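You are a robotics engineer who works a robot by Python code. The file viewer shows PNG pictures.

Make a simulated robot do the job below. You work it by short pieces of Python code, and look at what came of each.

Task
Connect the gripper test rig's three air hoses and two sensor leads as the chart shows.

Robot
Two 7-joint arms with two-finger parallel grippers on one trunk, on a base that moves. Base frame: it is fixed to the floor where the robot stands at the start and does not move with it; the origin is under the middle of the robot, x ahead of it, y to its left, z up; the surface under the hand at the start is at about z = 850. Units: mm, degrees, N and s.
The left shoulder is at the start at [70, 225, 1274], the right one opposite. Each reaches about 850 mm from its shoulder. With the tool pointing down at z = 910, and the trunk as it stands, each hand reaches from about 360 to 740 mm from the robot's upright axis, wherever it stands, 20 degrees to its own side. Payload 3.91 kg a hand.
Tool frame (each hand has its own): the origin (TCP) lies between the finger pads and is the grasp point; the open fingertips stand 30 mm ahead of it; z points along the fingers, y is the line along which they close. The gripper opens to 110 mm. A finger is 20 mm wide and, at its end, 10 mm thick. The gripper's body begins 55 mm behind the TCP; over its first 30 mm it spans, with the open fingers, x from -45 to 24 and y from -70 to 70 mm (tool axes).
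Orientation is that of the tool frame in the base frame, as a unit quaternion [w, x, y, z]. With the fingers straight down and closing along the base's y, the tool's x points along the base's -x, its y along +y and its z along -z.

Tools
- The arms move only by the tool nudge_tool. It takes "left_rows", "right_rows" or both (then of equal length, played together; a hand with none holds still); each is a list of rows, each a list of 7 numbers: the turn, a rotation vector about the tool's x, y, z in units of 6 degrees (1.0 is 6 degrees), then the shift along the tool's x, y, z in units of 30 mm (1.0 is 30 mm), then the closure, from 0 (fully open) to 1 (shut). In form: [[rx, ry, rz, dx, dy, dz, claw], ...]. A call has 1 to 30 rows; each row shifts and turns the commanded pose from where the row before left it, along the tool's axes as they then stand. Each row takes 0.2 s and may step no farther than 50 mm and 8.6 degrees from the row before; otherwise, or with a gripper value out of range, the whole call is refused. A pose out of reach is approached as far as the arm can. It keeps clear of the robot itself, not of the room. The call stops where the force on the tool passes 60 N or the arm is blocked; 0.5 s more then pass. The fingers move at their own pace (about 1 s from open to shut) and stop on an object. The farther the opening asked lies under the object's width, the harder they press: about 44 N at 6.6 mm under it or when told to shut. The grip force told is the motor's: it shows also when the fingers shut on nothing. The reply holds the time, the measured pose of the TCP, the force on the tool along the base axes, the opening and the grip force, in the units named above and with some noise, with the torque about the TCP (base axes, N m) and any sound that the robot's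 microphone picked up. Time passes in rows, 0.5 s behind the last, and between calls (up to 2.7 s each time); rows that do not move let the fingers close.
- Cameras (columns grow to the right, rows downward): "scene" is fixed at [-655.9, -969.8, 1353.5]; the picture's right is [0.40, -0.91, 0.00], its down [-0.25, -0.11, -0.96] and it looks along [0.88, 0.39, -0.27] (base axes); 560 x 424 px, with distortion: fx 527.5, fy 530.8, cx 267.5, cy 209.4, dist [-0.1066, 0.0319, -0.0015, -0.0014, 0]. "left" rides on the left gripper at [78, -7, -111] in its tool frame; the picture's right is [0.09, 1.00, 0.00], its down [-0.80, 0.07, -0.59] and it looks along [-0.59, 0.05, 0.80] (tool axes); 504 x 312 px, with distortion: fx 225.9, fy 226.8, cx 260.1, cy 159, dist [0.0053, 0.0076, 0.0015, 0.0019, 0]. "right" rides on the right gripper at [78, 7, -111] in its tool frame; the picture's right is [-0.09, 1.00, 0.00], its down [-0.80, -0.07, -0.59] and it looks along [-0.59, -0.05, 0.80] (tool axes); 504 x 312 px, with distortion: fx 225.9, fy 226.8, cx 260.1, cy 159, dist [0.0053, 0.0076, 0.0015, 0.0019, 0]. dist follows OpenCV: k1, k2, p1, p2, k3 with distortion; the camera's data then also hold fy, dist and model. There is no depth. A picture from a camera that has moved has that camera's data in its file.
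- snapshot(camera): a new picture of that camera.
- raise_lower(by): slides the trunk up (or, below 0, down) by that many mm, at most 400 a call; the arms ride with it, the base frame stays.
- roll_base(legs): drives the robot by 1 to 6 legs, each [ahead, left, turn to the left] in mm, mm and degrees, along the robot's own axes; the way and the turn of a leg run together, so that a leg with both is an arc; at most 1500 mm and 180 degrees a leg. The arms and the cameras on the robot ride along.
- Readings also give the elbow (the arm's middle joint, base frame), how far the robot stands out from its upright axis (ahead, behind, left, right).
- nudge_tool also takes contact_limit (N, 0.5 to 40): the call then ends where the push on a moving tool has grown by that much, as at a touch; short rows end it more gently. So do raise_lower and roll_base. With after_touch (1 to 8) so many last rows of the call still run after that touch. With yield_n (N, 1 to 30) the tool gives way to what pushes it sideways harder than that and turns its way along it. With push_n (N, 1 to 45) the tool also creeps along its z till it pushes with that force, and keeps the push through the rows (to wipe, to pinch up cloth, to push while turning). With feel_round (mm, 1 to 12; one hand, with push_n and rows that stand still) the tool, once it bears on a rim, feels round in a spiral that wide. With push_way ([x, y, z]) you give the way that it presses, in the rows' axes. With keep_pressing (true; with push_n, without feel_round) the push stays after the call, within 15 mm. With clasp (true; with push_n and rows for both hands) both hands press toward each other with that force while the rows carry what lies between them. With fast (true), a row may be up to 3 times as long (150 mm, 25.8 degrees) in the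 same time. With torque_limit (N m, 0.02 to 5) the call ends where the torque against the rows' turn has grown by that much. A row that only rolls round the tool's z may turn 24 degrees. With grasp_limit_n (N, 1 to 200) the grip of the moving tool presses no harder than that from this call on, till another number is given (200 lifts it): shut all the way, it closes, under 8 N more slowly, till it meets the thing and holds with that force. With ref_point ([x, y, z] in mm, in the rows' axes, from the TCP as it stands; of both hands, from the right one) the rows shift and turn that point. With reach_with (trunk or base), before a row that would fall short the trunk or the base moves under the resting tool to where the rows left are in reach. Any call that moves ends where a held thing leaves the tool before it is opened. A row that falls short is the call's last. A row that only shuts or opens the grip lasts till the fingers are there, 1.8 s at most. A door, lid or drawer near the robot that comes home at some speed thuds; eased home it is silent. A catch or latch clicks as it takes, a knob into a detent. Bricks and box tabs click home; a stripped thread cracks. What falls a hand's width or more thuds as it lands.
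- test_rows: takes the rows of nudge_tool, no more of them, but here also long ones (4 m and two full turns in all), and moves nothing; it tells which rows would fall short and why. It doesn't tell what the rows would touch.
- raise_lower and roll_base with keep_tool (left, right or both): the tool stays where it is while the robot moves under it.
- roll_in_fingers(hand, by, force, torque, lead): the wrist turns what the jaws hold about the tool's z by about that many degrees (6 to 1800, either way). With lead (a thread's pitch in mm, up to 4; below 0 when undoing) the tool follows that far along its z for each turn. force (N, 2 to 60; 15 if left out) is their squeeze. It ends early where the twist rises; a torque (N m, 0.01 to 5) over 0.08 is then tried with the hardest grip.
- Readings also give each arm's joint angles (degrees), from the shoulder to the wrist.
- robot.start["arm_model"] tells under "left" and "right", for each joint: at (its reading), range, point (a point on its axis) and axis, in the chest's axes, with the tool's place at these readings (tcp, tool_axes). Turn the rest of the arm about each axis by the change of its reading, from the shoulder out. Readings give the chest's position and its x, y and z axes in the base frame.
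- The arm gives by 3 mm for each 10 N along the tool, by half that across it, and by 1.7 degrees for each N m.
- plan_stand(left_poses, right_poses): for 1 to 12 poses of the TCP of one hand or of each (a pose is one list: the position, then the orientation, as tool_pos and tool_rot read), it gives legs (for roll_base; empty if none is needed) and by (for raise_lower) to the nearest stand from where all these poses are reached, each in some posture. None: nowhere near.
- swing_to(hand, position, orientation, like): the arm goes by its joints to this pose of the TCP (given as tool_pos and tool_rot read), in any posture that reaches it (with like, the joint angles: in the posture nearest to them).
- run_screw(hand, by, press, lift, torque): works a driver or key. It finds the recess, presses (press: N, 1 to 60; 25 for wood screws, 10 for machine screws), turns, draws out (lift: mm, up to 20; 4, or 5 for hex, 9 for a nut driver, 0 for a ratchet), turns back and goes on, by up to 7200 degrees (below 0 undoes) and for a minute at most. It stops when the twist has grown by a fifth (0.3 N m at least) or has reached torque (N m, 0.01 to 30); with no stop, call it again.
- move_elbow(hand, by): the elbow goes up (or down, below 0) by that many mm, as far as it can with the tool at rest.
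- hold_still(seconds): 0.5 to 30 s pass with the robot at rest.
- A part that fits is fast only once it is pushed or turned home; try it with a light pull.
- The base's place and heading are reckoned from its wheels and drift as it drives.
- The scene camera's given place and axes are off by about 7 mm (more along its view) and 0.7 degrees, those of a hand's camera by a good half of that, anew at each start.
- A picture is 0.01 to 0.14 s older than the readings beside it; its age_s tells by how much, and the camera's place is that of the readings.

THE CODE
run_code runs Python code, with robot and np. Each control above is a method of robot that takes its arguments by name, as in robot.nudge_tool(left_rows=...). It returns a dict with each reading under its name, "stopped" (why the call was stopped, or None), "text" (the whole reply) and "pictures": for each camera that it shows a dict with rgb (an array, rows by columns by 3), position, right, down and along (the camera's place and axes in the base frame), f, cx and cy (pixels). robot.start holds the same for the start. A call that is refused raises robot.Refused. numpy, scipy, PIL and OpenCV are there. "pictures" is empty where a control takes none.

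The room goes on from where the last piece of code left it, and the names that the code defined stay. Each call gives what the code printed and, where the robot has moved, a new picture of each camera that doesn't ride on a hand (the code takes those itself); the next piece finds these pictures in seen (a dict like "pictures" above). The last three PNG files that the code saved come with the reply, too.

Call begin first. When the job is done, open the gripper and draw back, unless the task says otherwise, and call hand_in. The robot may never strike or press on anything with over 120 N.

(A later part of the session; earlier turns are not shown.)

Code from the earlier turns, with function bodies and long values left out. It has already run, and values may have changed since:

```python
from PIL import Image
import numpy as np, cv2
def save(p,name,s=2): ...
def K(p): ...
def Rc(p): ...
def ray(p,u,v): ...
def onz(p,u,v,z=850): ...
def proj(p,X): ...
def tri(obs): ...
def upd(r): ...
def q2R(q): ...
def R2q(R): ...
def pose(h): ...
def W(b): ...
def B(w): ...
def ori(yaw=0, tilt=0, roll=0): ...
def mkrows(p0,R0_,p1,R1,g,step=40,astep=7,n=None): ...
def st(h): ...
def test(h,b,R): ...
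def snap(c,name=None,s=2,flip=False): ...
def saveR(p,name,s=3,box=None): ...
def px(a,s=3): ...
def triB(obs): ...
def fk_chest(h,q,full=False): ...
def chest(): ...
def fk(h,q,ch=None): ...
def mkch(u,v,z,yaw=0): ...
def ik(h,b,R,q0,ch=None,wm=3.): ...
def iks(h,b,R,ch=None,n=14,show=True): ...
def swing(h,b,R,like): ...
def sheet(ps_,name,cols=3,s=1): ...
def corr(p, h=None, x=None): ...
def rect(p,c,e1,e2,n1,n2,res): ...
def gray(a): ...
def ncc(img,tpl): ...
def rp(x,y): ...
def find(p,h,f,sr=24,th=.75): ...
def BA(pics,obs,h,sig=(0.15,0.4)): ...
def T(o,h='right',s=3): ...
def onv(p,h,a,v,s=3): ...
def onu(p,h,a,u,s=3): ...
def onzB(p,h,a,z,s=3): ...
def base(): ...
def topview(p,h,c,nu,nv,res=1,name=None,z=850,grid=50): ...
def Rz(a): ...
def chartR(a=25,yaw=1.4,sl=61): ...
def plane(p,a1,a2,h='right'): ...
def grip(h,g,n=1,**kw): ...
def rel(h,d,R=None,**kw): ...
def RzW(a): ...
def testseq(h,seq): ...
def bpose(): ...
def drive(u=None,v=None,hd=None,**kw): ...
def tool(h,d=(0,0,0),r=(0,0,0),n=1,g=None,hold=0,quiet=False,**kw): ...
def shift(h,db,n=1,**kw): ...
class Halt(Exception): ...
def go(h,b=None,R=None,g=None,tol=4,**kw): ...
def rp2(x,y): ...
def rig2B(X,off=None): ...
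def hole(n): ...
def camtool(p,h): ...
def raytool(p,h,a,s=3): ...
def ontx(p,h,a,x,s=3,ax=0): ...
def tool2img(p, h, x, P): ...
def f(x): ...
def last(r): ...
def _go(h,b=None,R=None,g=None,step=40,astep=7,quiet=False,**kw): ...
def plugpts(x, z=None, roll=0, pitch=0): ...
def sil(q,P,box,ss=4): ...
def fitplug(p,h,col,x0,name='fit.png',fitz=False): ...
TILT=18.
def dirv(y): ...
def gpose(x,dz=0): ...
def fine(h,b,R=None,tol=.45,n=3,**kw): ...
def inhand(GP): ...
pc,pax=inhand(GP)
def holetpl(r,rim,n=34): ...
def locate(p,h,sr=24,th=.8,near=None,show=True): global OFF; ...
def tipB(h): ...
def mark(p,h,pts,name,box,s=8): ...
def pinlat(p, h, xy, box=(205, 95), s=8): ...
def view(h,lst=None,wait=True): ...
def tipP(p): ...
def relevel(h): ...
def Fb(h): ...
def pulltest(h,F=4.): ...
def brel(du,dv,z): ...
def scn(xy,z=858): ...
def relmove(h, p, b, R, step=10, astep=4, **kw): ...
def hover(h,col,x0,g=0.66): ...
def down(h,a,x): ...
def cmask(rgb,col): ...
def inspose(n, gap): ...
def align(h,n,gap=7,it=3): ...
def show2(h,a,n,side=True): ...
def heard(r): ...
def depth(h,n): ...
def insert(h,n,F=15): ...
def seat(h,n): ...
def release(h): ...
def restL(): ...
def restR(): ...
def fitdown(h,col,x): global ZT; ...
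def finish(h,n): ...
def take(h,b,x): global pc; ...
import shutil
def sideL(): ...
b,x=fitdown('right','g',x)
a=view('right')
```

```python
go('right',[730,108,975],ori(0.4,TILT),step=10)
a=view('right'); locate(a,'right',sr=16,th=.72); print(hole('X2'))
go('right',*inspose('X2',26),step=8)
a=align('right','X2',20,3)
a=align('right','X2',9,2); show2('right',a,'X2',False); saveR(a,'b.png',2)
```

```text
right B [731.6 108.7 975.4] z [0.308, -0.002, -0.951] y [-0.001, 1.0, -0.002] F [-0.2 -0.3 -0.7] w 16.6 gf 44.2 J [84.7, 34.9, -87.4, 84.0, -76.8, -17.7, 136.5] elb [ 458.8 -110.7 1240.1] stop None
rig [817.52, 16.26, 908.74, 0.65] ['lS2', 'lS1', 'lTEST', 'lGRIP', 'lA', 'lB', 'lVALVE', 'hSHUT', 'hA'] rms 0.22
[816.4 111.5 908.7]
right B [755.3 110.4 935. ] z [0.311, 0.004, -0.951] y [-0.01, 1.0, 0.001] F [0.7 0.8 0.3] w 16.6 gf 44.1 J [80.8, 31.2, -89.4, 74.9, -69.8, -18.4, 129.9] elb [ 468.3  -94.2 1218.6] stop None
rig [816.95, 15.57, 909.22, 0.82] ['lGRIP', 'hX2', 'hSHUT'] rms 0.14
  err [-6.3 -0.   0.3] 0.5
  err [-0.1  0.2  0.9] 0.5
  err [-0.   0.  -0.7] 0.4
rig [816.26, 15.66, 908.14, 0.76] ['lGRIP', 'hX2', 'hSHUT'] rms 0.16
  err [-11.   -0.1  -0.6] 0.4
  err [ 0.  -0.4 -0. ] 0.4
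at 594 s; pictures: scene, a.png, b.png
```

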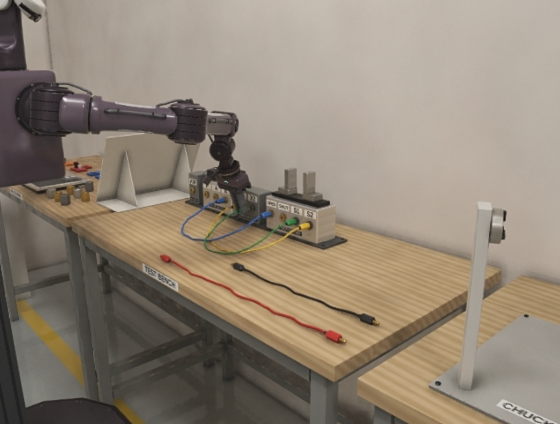

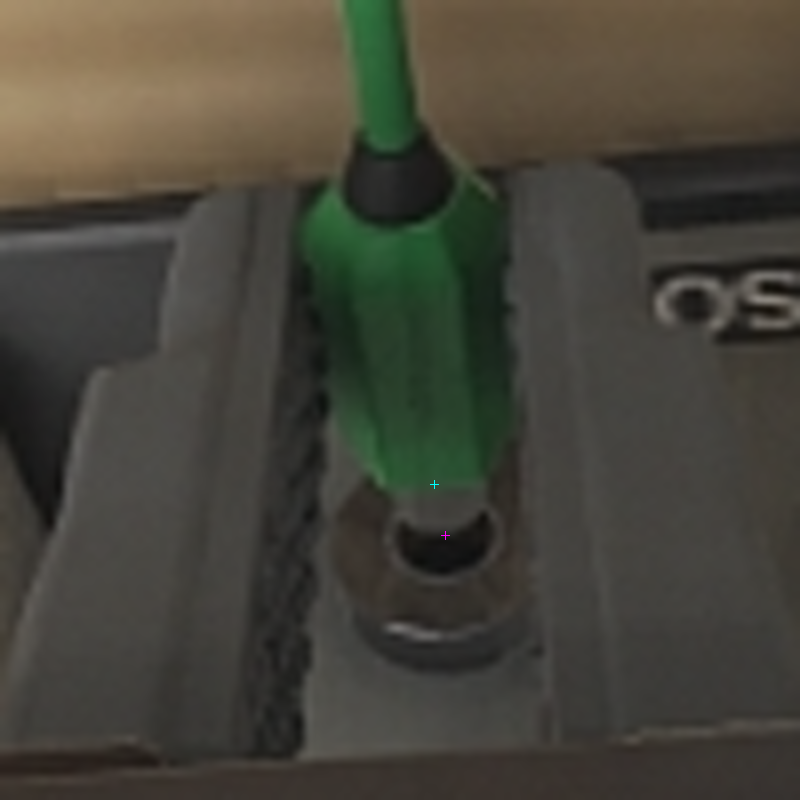

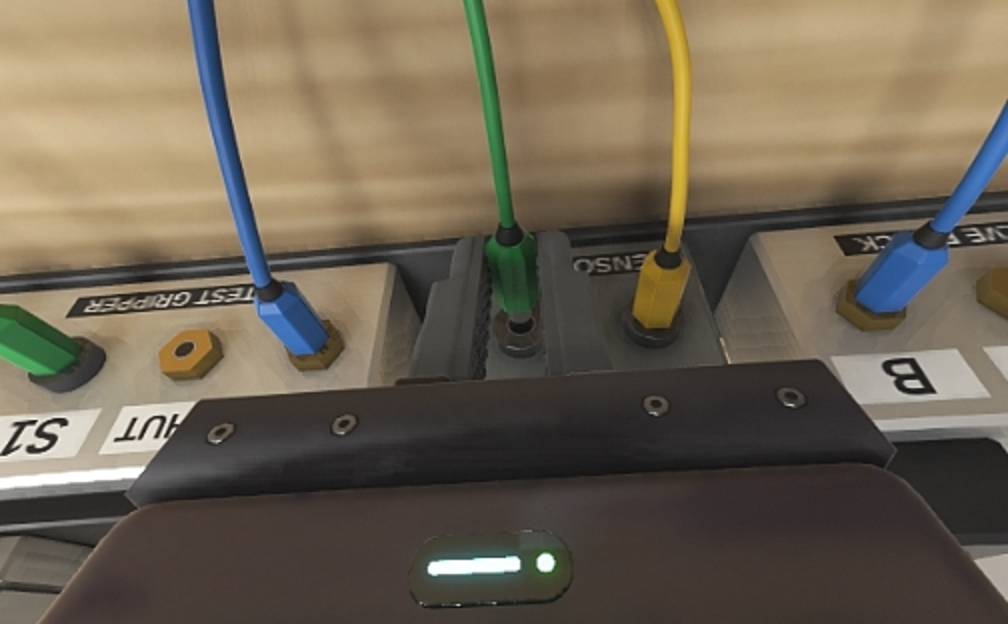

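```python
a,e=insert('right','X2',16); show2('right',a,'X2',False)
```

```text
right B [784.2 110.4 934.1] z [0.303, 0.002, -0.953] y [-0.005, 1.0, 0.0] F [-1.  -1.5 -0.5] w 16.6 gf 43.8 J [81.5, 26.4, -89.5, 64.9, -69.1, -16.0, 125.1] elb [ 479.5  -68.6 1221.8] stop stopped in row 12 (right hand): the force on the tool changed by as much as was asked; the commanded pose now lies on the row's line, as far along as the tool got
[]
['the right tool went since the first touch: [5.8, -3.0, 0.2]', 'heard: snap']
right B [791.1 109.8 933.7] z [0.302, 0.017, -0.953] y [-0.018, 1.0, 0.013] F [-3.9  0.1  0.7] w 16.6 gf 43.8 J [81.3, 25.6, -89.1, 62.2, -68.4, -14.9, 122.7] elb [ 484.   -65.4 1222.7] stop stopped in row 5 (right hand): it sank and bears again, or is held from two sides; the commanded pose is now the measured one
depth [8.  1.7 1.5] F [-2.8 -0.5  1.7]
at 602 s; pictures: scene, a.png
```

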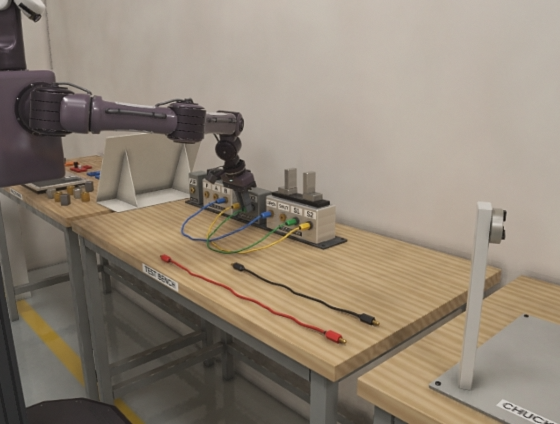

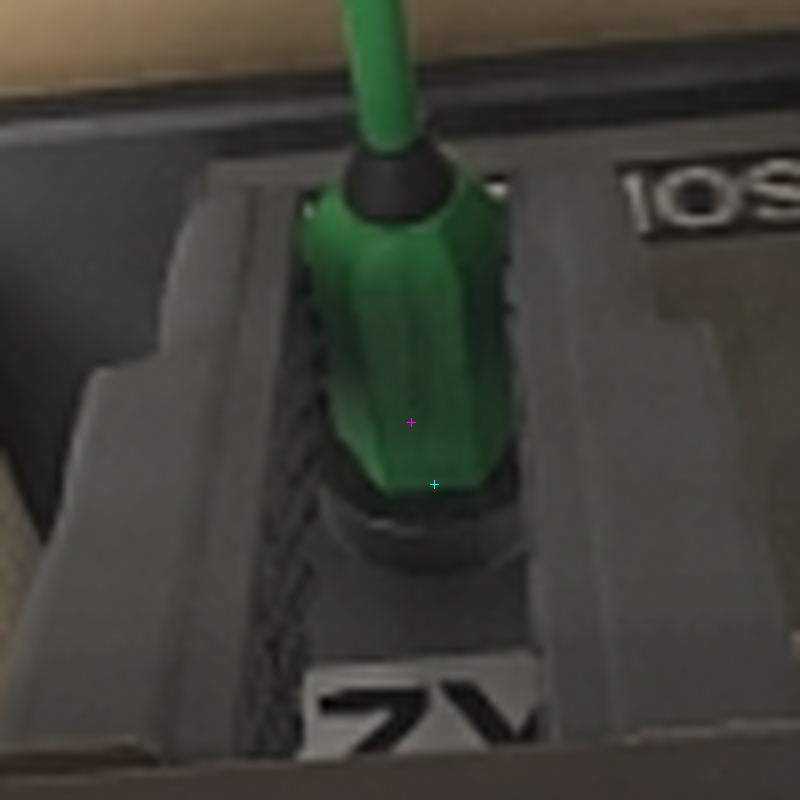

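```python
def finish(h,n):
    r=tool(h,pax*4.5,n=9,hold=2,contact_limit=16); print(heard(r)); u1=B(pose(h)[0])[0]
    pulltest(h); upd(robot.hold_still(seconds=0.5)); u2=B(pose(h)[0])[0]; print('gave',round(u1-u2,1),'F',Fb(h))
    if not(abs(u1-u2)<1.5 and Fb(h)[0]>2.2): raise Halt('not holding')
    release(h)
finish('right','X2')
go('right',[680,40,1030],ori(25,22),g=0.66)
go('right',[560,-190,985],ori(85,TILT))
a=view('right'); saveR(a,'a.png',2); x=fitplug(a,'right','k',[557,-152,88])
```

```text
right B [791.3 109.8 934. ] z [0.294, 0.016, -0.956] y [-0.018, 1.0, 0.011] F [-13.8  -0.6   3.4] w 16.6 gf 44.0 J [81.4, 24.6, -89.2, 60.2, -68.6, -14.2, 121.8] elb [ 483.3  -61.4 1220. ] stop None
[]
  u 791.2 F [-6.5  0.5  1.9] []
  u 791.1 F [-1.7 -0.8  1.1] []
  u 791.0 F [ 3.3 -0.3  1.5] []
gave 0.4 F [2.4 0.8 1.9]
right B [792.3 109.5 933.3] z [0.306, 0.016, -0.952] y [-0.018, 1.0, 0.012] F [-0.   0.1 -0.3] w 30.5 gf 0.0 J [81.1, 25.8, -89.0, 62.7, -68.2, -15.4, 122.7] elb [ 481.6  -68.8 1221.1] stop None
right B [782.9 109.6 981. ] z [0.306, 0.016, -0.952] y [-0.018, 1.0, 0.012] F [0.6 0.2 0.1] w 30.5 gf 0.1 J [84.7, 28.1, -85.9, 67.8, -74.7, -15.4, 126.1] elb [ 475.   -74.  1238.6] stop None
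right B [ 680.2   39.1 1029.2] z [0.337, 0.16, -0.928] y [-0.424, 0.906, 0.002] F [-1.  -0.4 -0.3] w 37.4 gf 0.0 J [85.3, 58.0, -81.4, 103.2, -74.1, -8.6, 108.2] elb [ 380.1 -200.3 1253.9] stop None
right B [ 560.3 -191.1  985.2] z [0.031, 0.307, -0.951] y [-0.996, 0.091, -0.003] F [ 0.3  0.3 -0.5] w 37.4 gf 0.0 J [80.4, 82.8, -83.5, 86.6, -83.8, 16.8, 9.4] elb [ 263.5 -251.  1258.9] stop None
plug k [ 559.7 -160.1   94.2] miss 0.155
at 618 s; pictures: scene, a.png, fit.png
```

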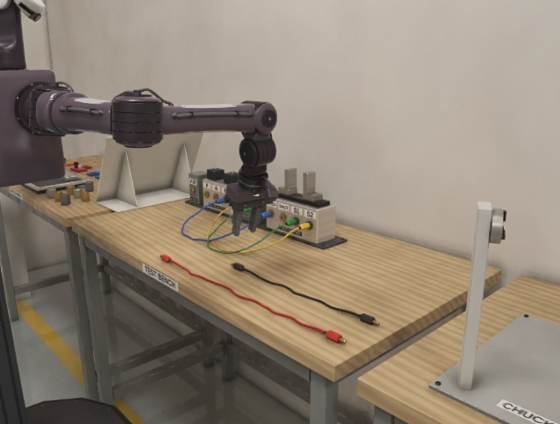

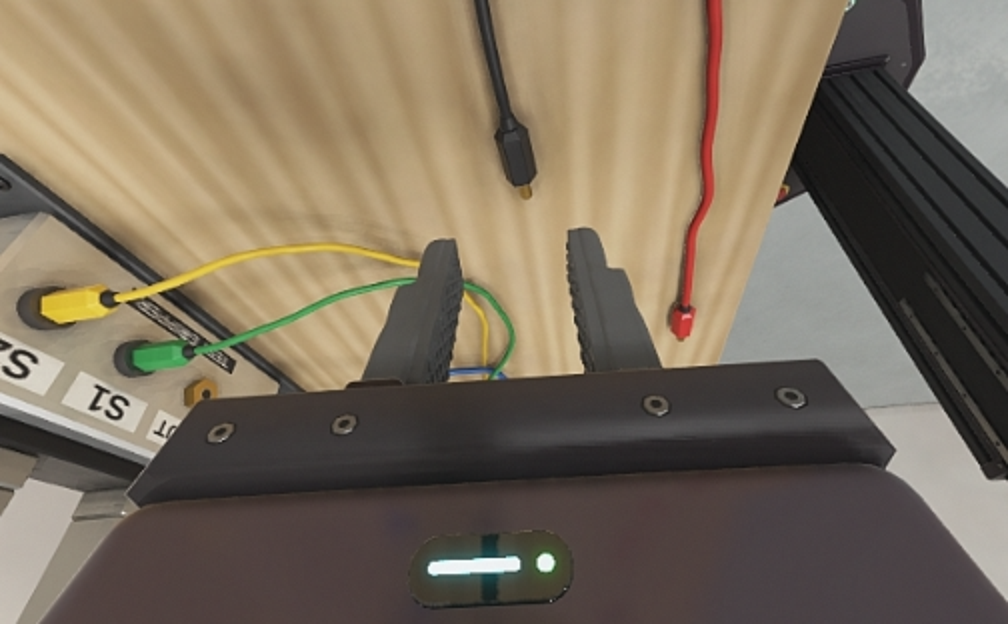

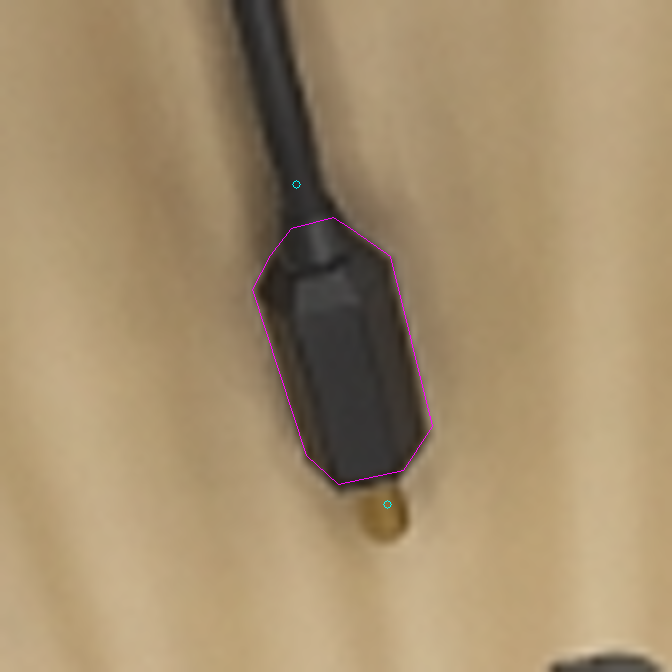

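```python
def hoverk(h,x0,g=0.66):
    go(h,*gpose(x0,60),g=g,step=25)
    a=view(h); x=fitplug(a,h,'k',x0); x[:2]+=1.8*dirv(x[2])[:2]
    relmove(h,a,*gpose(x,9)); a=view(h)
    return a,x
def markplug(h,b,x,name='a.png'):
    c=np.array([x[0],x[1],B(b['tp'])[2]-24.4]); d=dirv(x[2]); box=(205,85,305,185) if h=='right' else (215,85,315,185)
    mark(b,h,[(c+15*d+[0,0,7.8],(255,0,255)),(c-11*d+[0,0,7.8],(255,0,255)),(c+26*d,(0,255,255))],name,box)
    print('fwd',(c-B(b['tp']))@d)
a,x=hoverk('right',[559.7,-158,92])
down('right',a,x)
b=view('right'); markplug('right',b,x)
```

```text
right B [ 561.  -164.9  940.8] z [-0.012, 0.31, -0.951] y [-0.999, -0.033, 0.002] F [-0.8  0.3 -0.5] w 37.4 gf 0.1 J [75.7, 79.5, -85.7, 87.4, -78.2, 15.9, 6.0] elb [ 278.4 -250.3 1245.3] stop None
plug k [ 559.8 -158.9   93.8] miss 0.192
right B [ 562.4 -164.5  881.3] z [-0.024, 0.304, -0.952] y [-0.998, -0.07, 0.003] F [-1.2 -0.2  0.8] w 37.7 gf 0.1 J [70.3, 75.3, -90.1, 82.3, -69.5, 15.5, 2.7] elb [ 293.6 -242.9 1232.9] stop stopped in row 8 (right hand): the force on the tool changed by as much as was asked; the commanded pose now lies on the row's line, as far along as the tool got
fwd 6.90223357371048
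at 626 s; pictures: scene, fit.png, a.png
```

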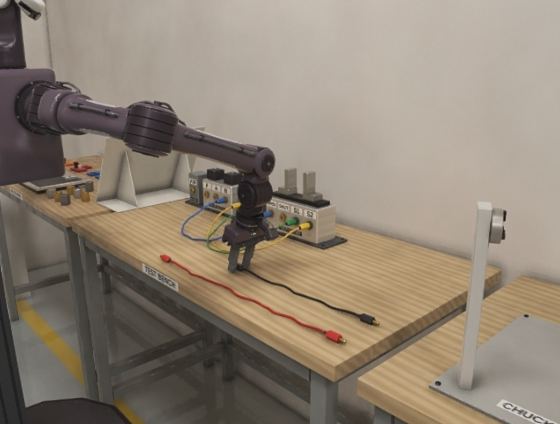

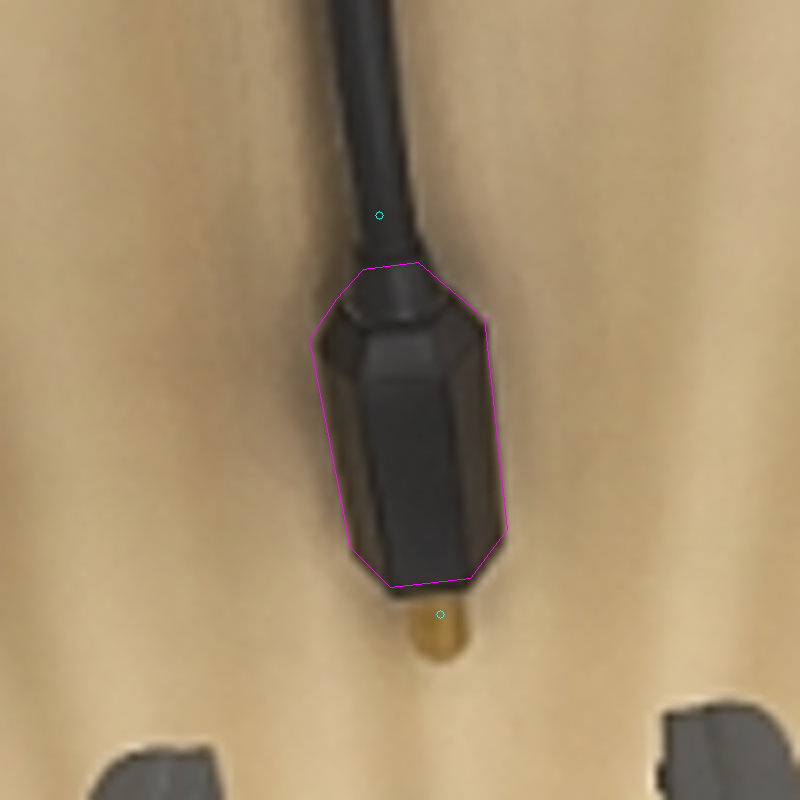

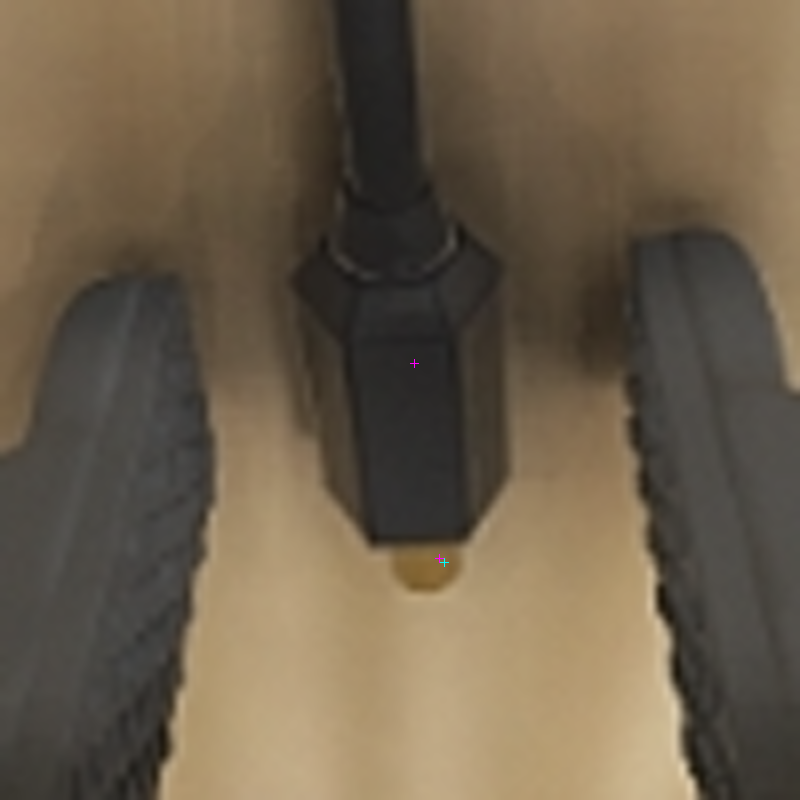

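```python
shift('right',-2.8*dirv(x[2])+[0.6,0,0],hold=1,quiet=True)
b=view('right')
xx=np.r_[(B(b['tp'])+8.2*dirv(x[2]))[:2],x[2]]; markplug('right',b,xx)
take('right',b,xx)
go('right',[520,-60,925],ori(95,TILT),step=15,astep=4)
go('right',[510,200,925],ori(90,TILT),step=15,astep=4)
```

```text
fwd 8.199999999999994
right B [ 564.1 -166.4  882.1] z [-0.018, 0.312, -0.95] y [-0.998, -0.067, -0.003] F [ 1.9 -1.1  1.7] w 16.5 gf 42.0 J [70.2, 75.5, -89.9, 81.7, -69.4, 16.1, 2.0] elb [ 293.4 -242.9 1236.3] stop None
pc [-0.1  0.  25.9] pax [-0.95, 0.0, 0.313]
right B [ 562.7 -167.7  922.6] z [-0.02, 0.31, -0.95] y [-0.998, -0.069, -0.002] F [ 0.7  0.4 -0.4] w 16.5 gf 41.9 J [73.8, 77.7, -87.1, 84.6, -75.7, 16.0, 2.7] elb [ 284.6 -243.1 1246.3] stop None
right B [520.  -58.8 925.9] z [-0.028, 0.309, -0.951] y [-0.996, -0.09, 0.001] F [ 0.2 -0.7  0.4] w 16.5 gf 41.8 J [69.7, 81.2, -84.7, 109.5, -70.0, 8.8, 22.5] elb [ 268.9 -249.5 1245.3] stop None
right B [510.9 201.1 923.4] z [0.002, 0.306, -0.952] y [-1.0, 0.001, -0.002] F [0.8 0.2 0.3] w 16.5 gf 41.5 J [71.7, 45.2, -87.1, 118.2, -69.4, -10.2, 68.4] elb [ 421.5 -153.7 1192.4] stop None
at 638 s; pictures: scene, a.png, b.png
```

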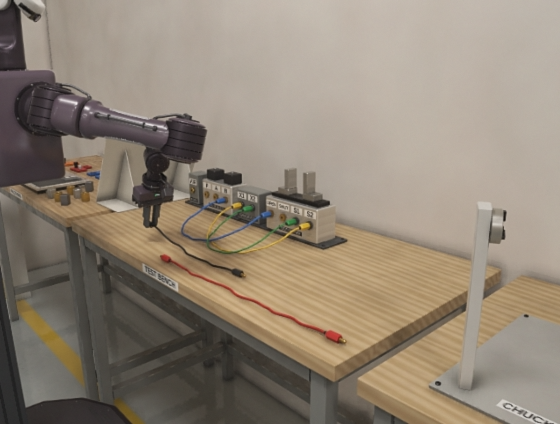

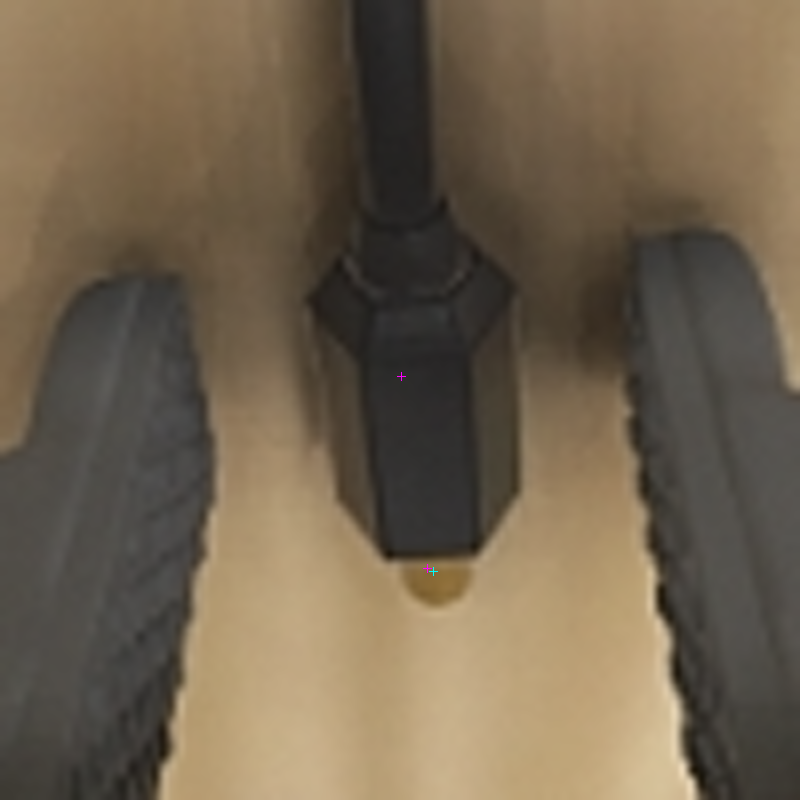

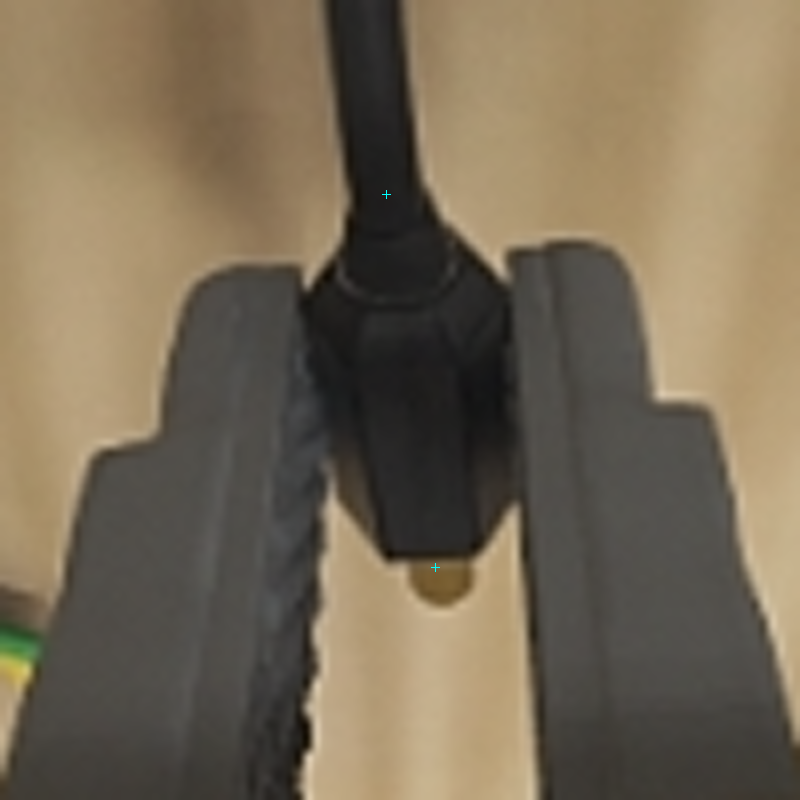

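```python
go('right',[505,215,935],ori(88,TILT),step=15)
drive(126,530); st('right')
s1=snap('scene')
upd(robot.raise_lower(by=160)); st('right')
s2=snap('scene')
Image.fromarray(cv2.resize(np.vstack([s1['rgb'][130:310,60:360],s2['rgb'][130:310,60:360]]),None,fx=4,fy=4,interpolation=cv2.INTER_CUBIC)).save('a.png')
```

```text
right B [504.8 215.3 934.8] z [0.01, 0.307, -0.952] y [-0.999, 0.036, 0.001] F [ 0.7  0.2 -0.5] w 16.5 gf 40.7 J [72.5, 42.9, -86.2, 119.7, -71.2, -11.0, 74.3] elb [ 427.5 -144.5 1196.7] stop None
base [124.3 534.3] hd 0.0 chest z 1262.6 None
right B [493.9 478.1 935.4] z [0.009, 0.305, -0.952] y [-0.999, 0.032, 0.001] F [-0.6  0.2 -0.6] w 16.5 gf 41.3 J [72.5, 42.9, -86.1, 119.8, -71.3, -10.9, 74.3] elb [ 416.5  119.6 1198.5] stop None
right B [ 494.   477.2 1094.2] z [0.011, 0.309, -0.951] y [-0.999, 0.032, -0.001] F [-0.5 -0.9 -0.1] w 16.5 gf 41.7 J [72.6, 43.0, -86.0, 119.9, -71.4, -10.7, 74.4] elb [ 417.2  116.6 1353.6] stop None
at 644 s; pictures: scene, a.png
```

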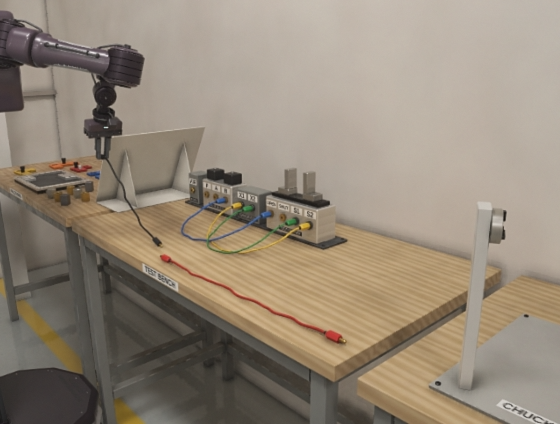

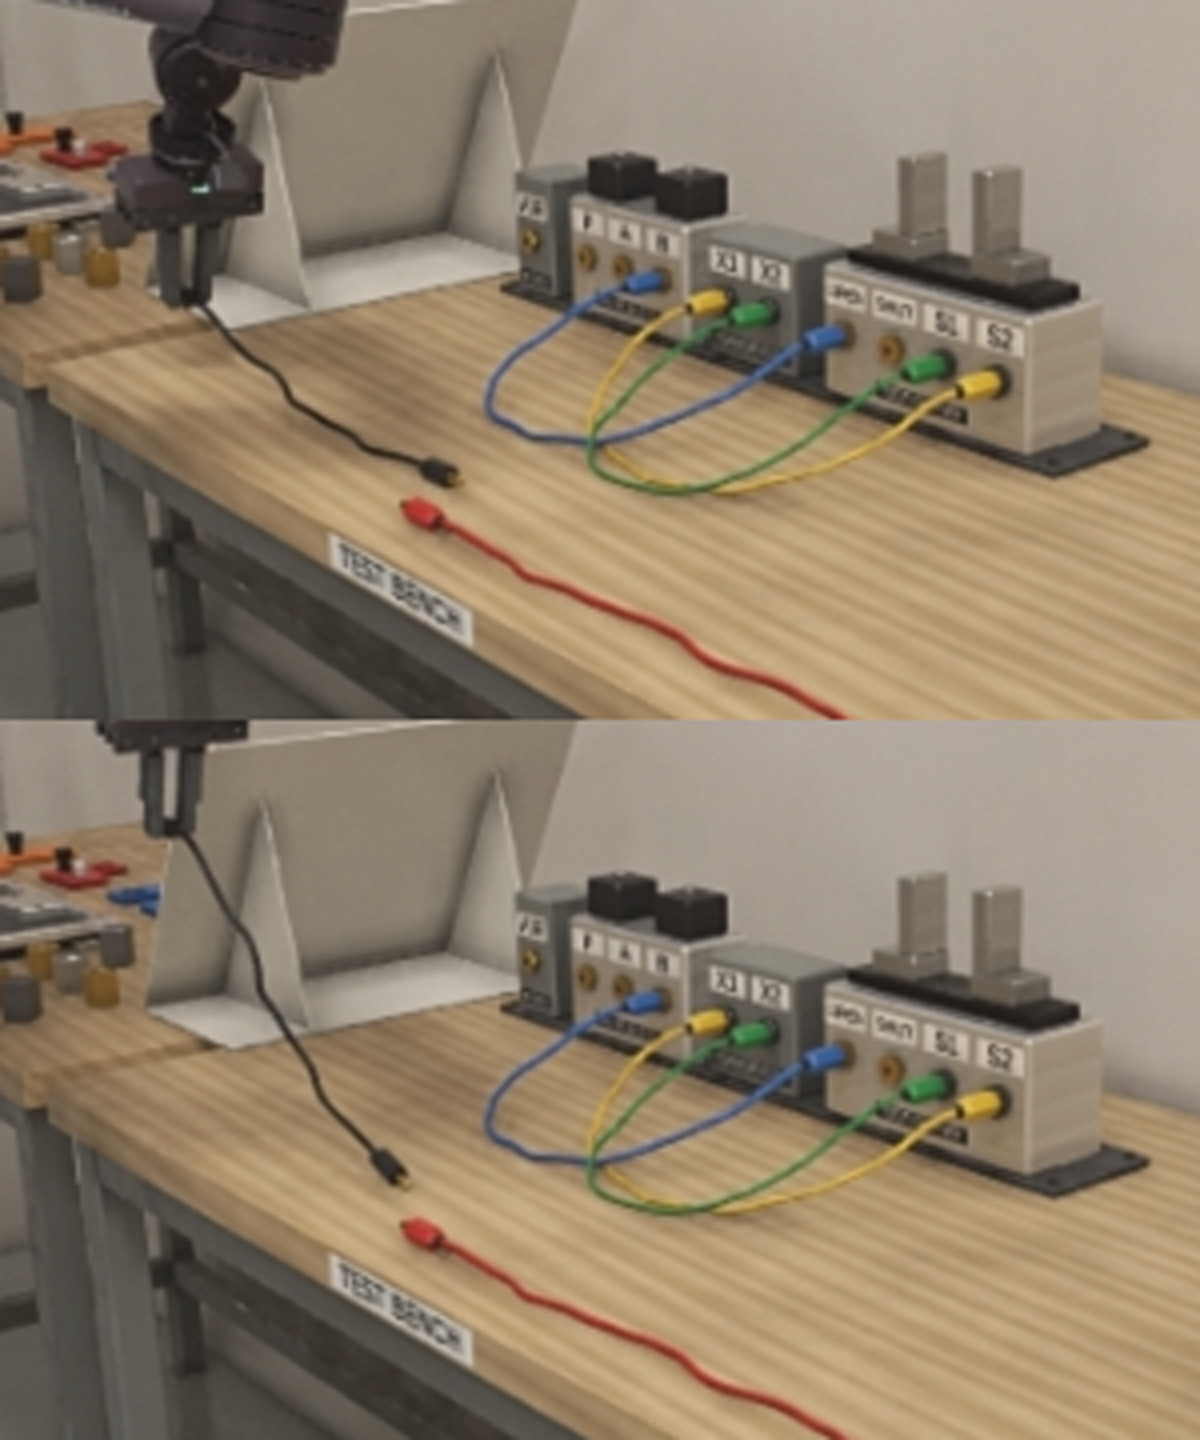

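```python
go('right',[560,465,1105],ori(50,TILT),step=15,astep=4)
go('right',[640,455,1100],ori(20,TILT),step=15,astep=4)
s1=snap('scene')
upd(robot.raise_lower(by=-70)); go('right',[700,455,1030],ori(5,TILT),step=15,astep=4)
upd(robot.raise_lower(by=-80)); go('right',[735,455,955],ori(0.5,TILT),step=15,astep=4)
s2=snap('scene')
Image.fromarray(cv2.resize(np.vstack([s1['rgb'][130:310,60:360],s2['rgb'][130:310,60:360]]),None,fx=4,fy=4,interpolation=cv2.INTER_CUBIC)).save('b.png')
a=view('right'); locate(a,'right',sr=36); saveR(a,'a.png')
```

```text
right B [ 560.2  464.8 1105.3] z [0.194, 0.234, -0.953] y [-0.766, 0.643, 0.002] F [-0.1  0.2 -1. ] w 16.5 gf 41.4 J [74.5, 41.0, -84.9, 114.3, -72.6, -19.0, 108.1] elb [ 427.9  126.2 1363.4] stop None
right B [ 640.7  454.7 1101.8] z [0.29, 0.106, -0.951] y [-0.344, 0.939, 0.0] F [ 0.6 -0.1 -0.2] w 16.5 gf 41.7 J [78.6, 33.2, -87.3, 99.1, -74.3, -22.5, 131.7] elb [ 454.7  159.7 1369.8] stop None
right B [ 699.3  454.6 1030.5] z [0.307, 0.03, -0.951] y [-0.09, 0.996, 0.002] F [-0.2  0.2 -0.2] w 16.5 gf 41.9 J [78.8, 25.4, -86.5, 82.6, -74.9, -23.6, 138.1] elb [ 467.7  196.6 1300.1] stop None
right B [735.8 454.7 956.4] z [0.315, 0.004, -0.949] y [-0.018, 1.0, -0.001] F [ 1.1 -0.2  0.2] w 16.5 gf 42.1 J [80.6, 20.4, -87.0, 72.0, -74.3, -22.1, 136.9] elb [ 474.3  222.1 1230.9] stop None
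rig [817.09, 21.79, 908.6, 0.58] ['lVALVE', 'lBLOCK', 'hA', 'hP', 'hAIR'] rms 0.09
at 655 s; pictures: scene, b.png, a.png
```

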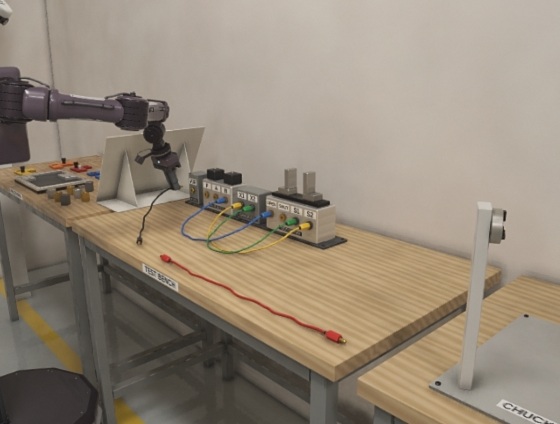

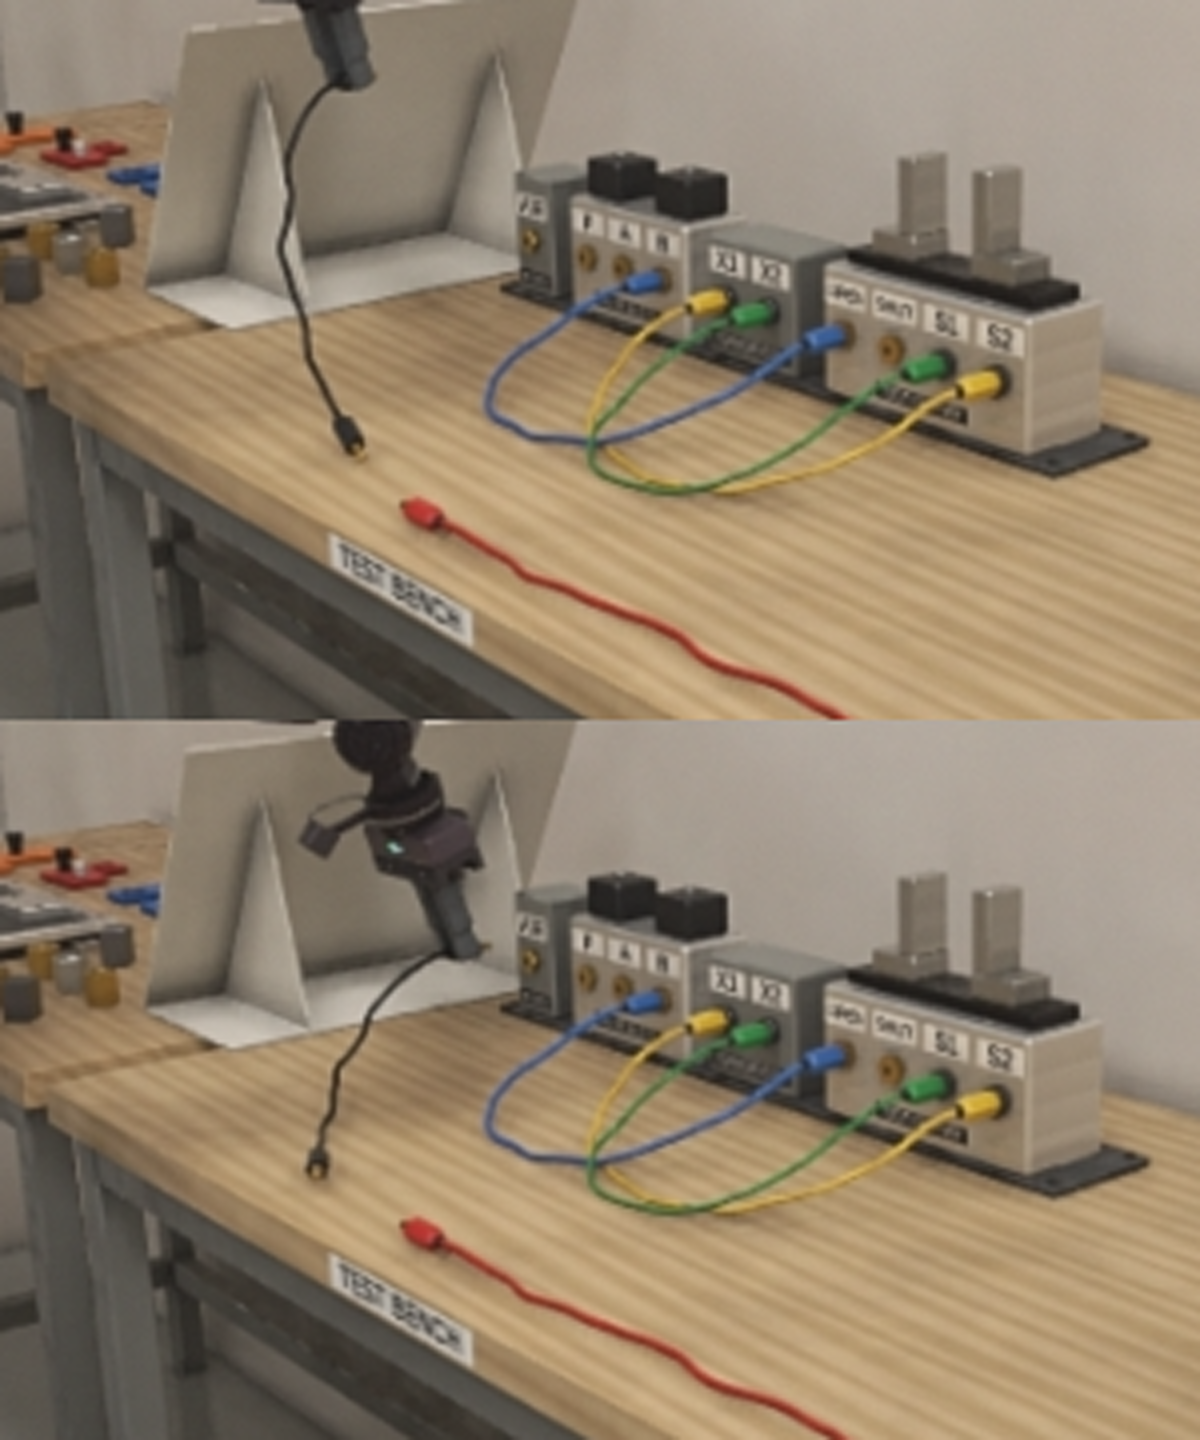

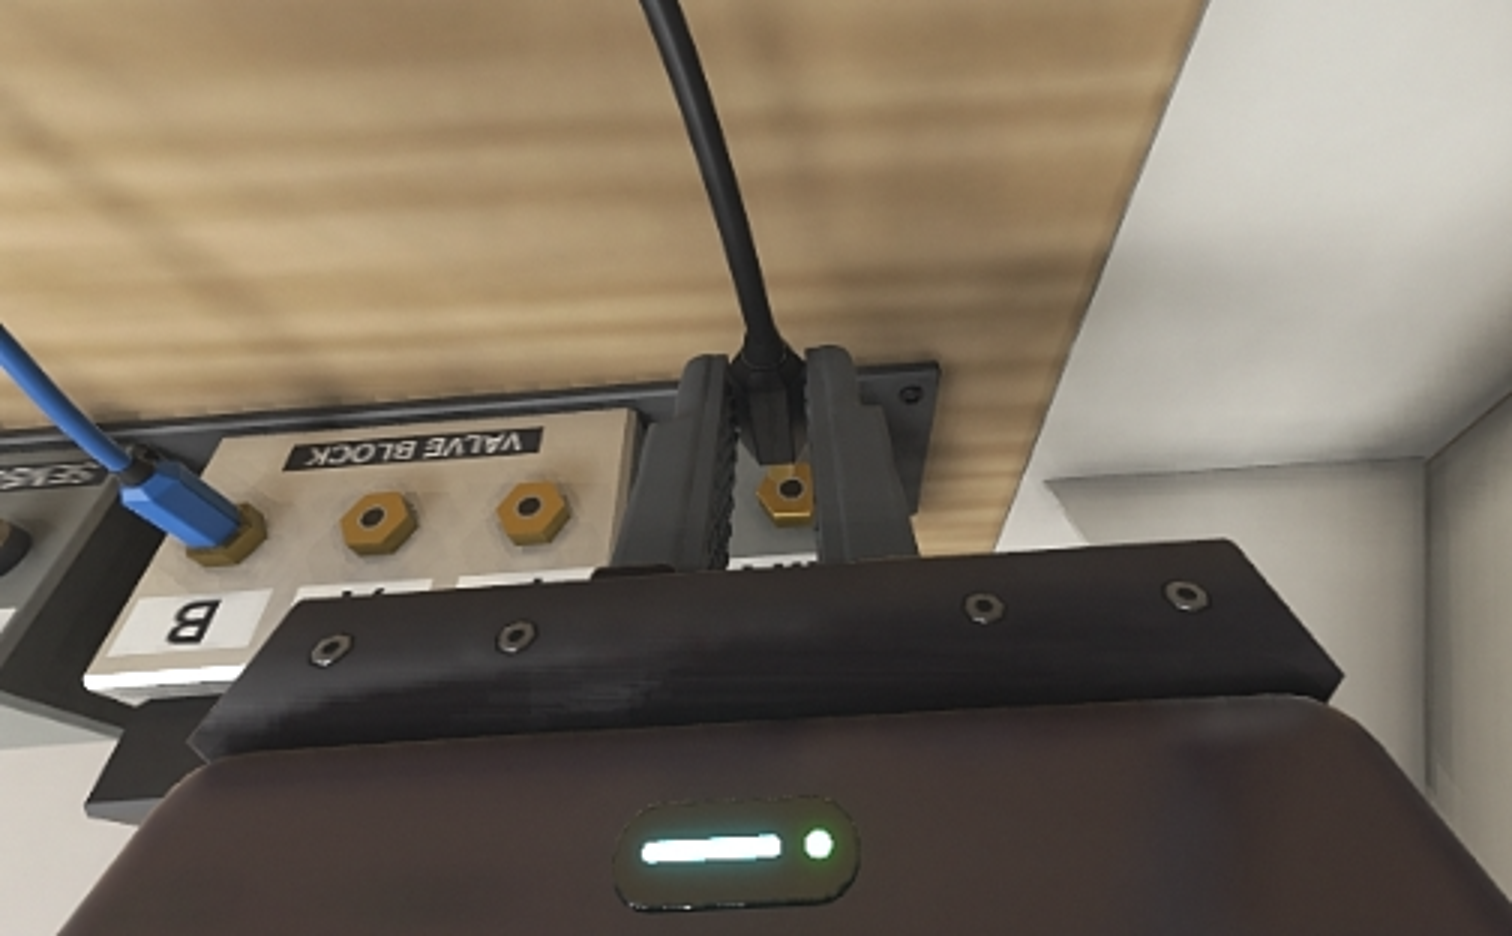

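```python
go('right',*inspose('AIR',26),step=8)
a=align('right','AIR',20,3)
a=align('right','AIR',11,2); show2('right',a,'AIR',False); shutil.copy('a.png','b.png')
shift('right',[0,-0.3,0.2],hold=1,quiet=True)
a,e=insert('right','AIR',18); show2('right',a,'AIR',False)
```

```text
right B [751.6 459.6 933.1] z [0.313, 0.003, -0.95] y [-0.011, 1.0, -0.001] F [-1.  -0.5  0.4] w 16.5 gf 41.3 J [78.9, 16.9, -88.4, 64.5, -70.4, -21.9, 133.0] elb [ 481.7  239.2 1217.8] stop None
rig [817.04, 21.32, 909.57, 0.63] ['lVALVE', 'lBLOCK', 'hA', 'hP', 'hAIR'] rms 0.05
  err [-5.9  1.7 -1.7] 0.2
  err [-0.3 -0.4  0.5] 0.1
  err [ 0.4  0.  -0.6] 0.2
rig [817.58, 21.53, 909.4, 0.59] ['lVALVE', 'lBLOCK', 'hA', 'hP', 'hAIR'] rms 0.06
  err [-8.5 -0.2 -0.6] 0.2
  err [-0.2 -0.1  0. ] 0.2
right B [777.7 458.6 934.5] z [0.311, 0.002, -0.95] y [-0.009, 1.0, -0.001] F [-2.8 -0.2  0.3] w 16.5 gf 41.6 J [79.8, 13.1, -88.5, 55.4, -69.2, -19.4, 127.9] elb [ 486.8  257.4 1221.6] stop None
[]
['the right tool went since the first touch: [8.4, -3.7, 0.1]', 'heard: snap']
right B [788.9 458.3 934.1] z [0.31, 0.0, -0.951] y [-0.011, 1.0, -0.003] F [-3.6  0.8  0.8] w 16.5 gf 41.1 J [80.0, 11.2, -88.5, 50.9, -68.6, -18.3, 125.4] elb [ 491.1  270.6 1223.8] stop stopped in row 5 (right hand): it sank and bears again, or is held from two sides; the commanded pose is now the measured one
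depth [ 9.1 -0.1  0.9] F [-3.5 -0.3  1.3]
at 668 s; pictures: scene, b.png, a.png
```

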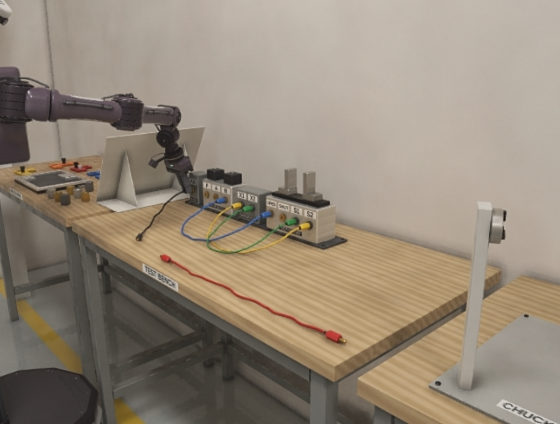

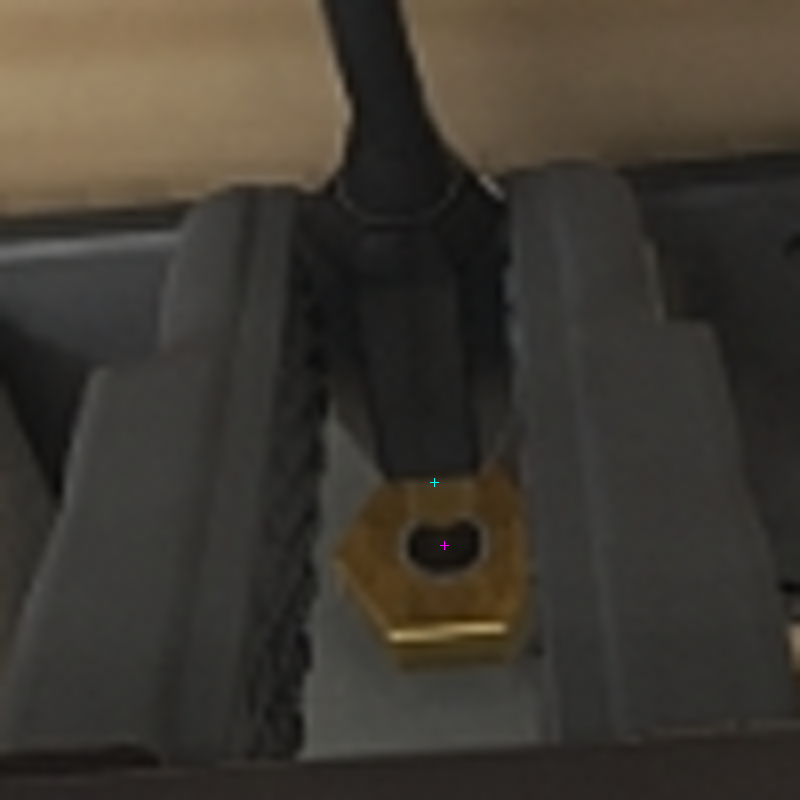

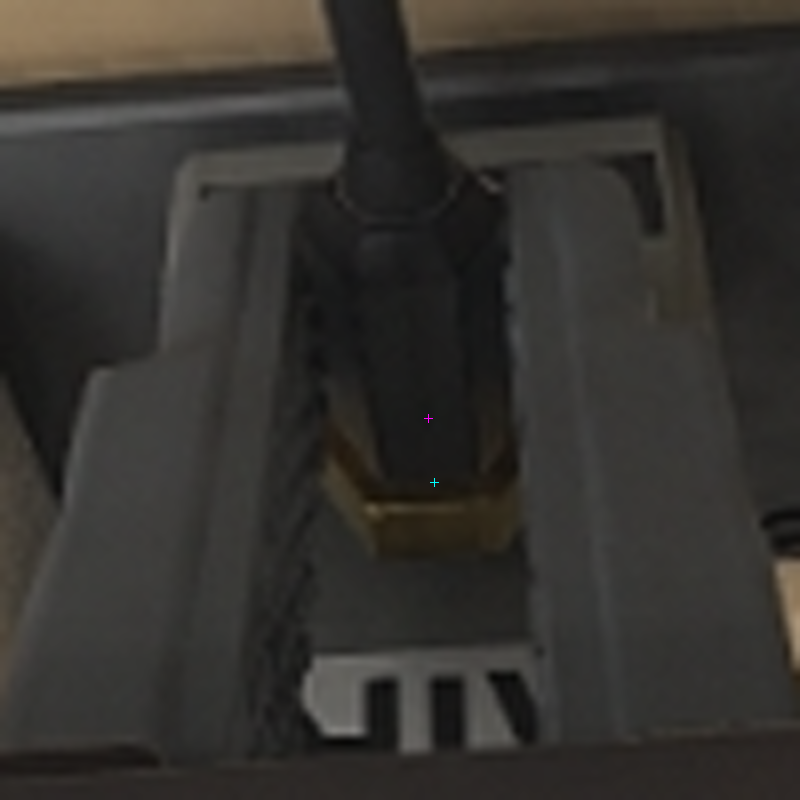

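```python
finish('right','AIR')
go('right',[680,380,1040],ori(10,22),g=0.0)
go('right',[540,280,1030],ori(20,15),tol=15)
a=view('right'); topview(a,'right',(600,300),700,800,0.55,'a.png',z=855,grid=50);
```

```text
right B [789.1 458.3 934.4] z [0.301, 0.003, -0.954] y [-0.014, 1.0, -0.001] F [-13.4  -1.8   3.1] w 16.5 gf 41.5 J [80.1, 10.1, -88.6, 48.6, -68.8, -17.5, 124.3] elb [ 488.8  275.5 1223.6] stop None
[]
  u 789.0 F [-7.5  0.   2.9] []
  u 788.9 F [-0.7  0.9  1.5] []
  u 788.8 F [3.6 0.9 2.3] []
gave 0.3 F [4.1 0.6 1. ]
right B [788.8 458.4 933.7] z [0.307, 0.004, -0.952] y [-0.014, 1.0, -0.0] F [ 1.  -0.7 -0.3] w 30.4 gf 0.1 J [79.9, 11.4, -88.2, 51.2, -68.6, -18.4, 125.2] elb [ 488.7  263.7 1222.9] stop None
right B [777.6 457.8 981. ] z [0.307, 0.004, -0.952] y [-0.014, 1.0, -0.0] F [-0.3  0.3 -0.2] w 30.4 gf 0.1 J [83.3, 13.9, -84.9, 57.2, -75.2, -19.1, 129.0] elb [ 486.1  253.9 1242.8] stop None
right B [ 681.3  379.4 1041.3] z [0.368, 0.059, -0.928] y [-0.172, 0.985, -0.006] F [ 0.1  0.2 -0.5] w 109.7 gf 0.1 J [94.6, 42.6, -93.8, 101.1, -74.0, -13.4, 137.3] elb [ 429.1  120.1 1296.2] stop None
right B [ 540.3  280.1 1027.2] z [0.244, 0.095, -0.965] y [-0.341, 0.94, 0.007] F [ 1.1 -0.6  0. ] w 109.7 gf 0.0 J [92.5, 73.2, -91.1, 128.2, -77.7, -7.2, 124.6] elb [ 302.    21.2 1281.7] stop None
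at 683 s; pictures: scene, a.png
```

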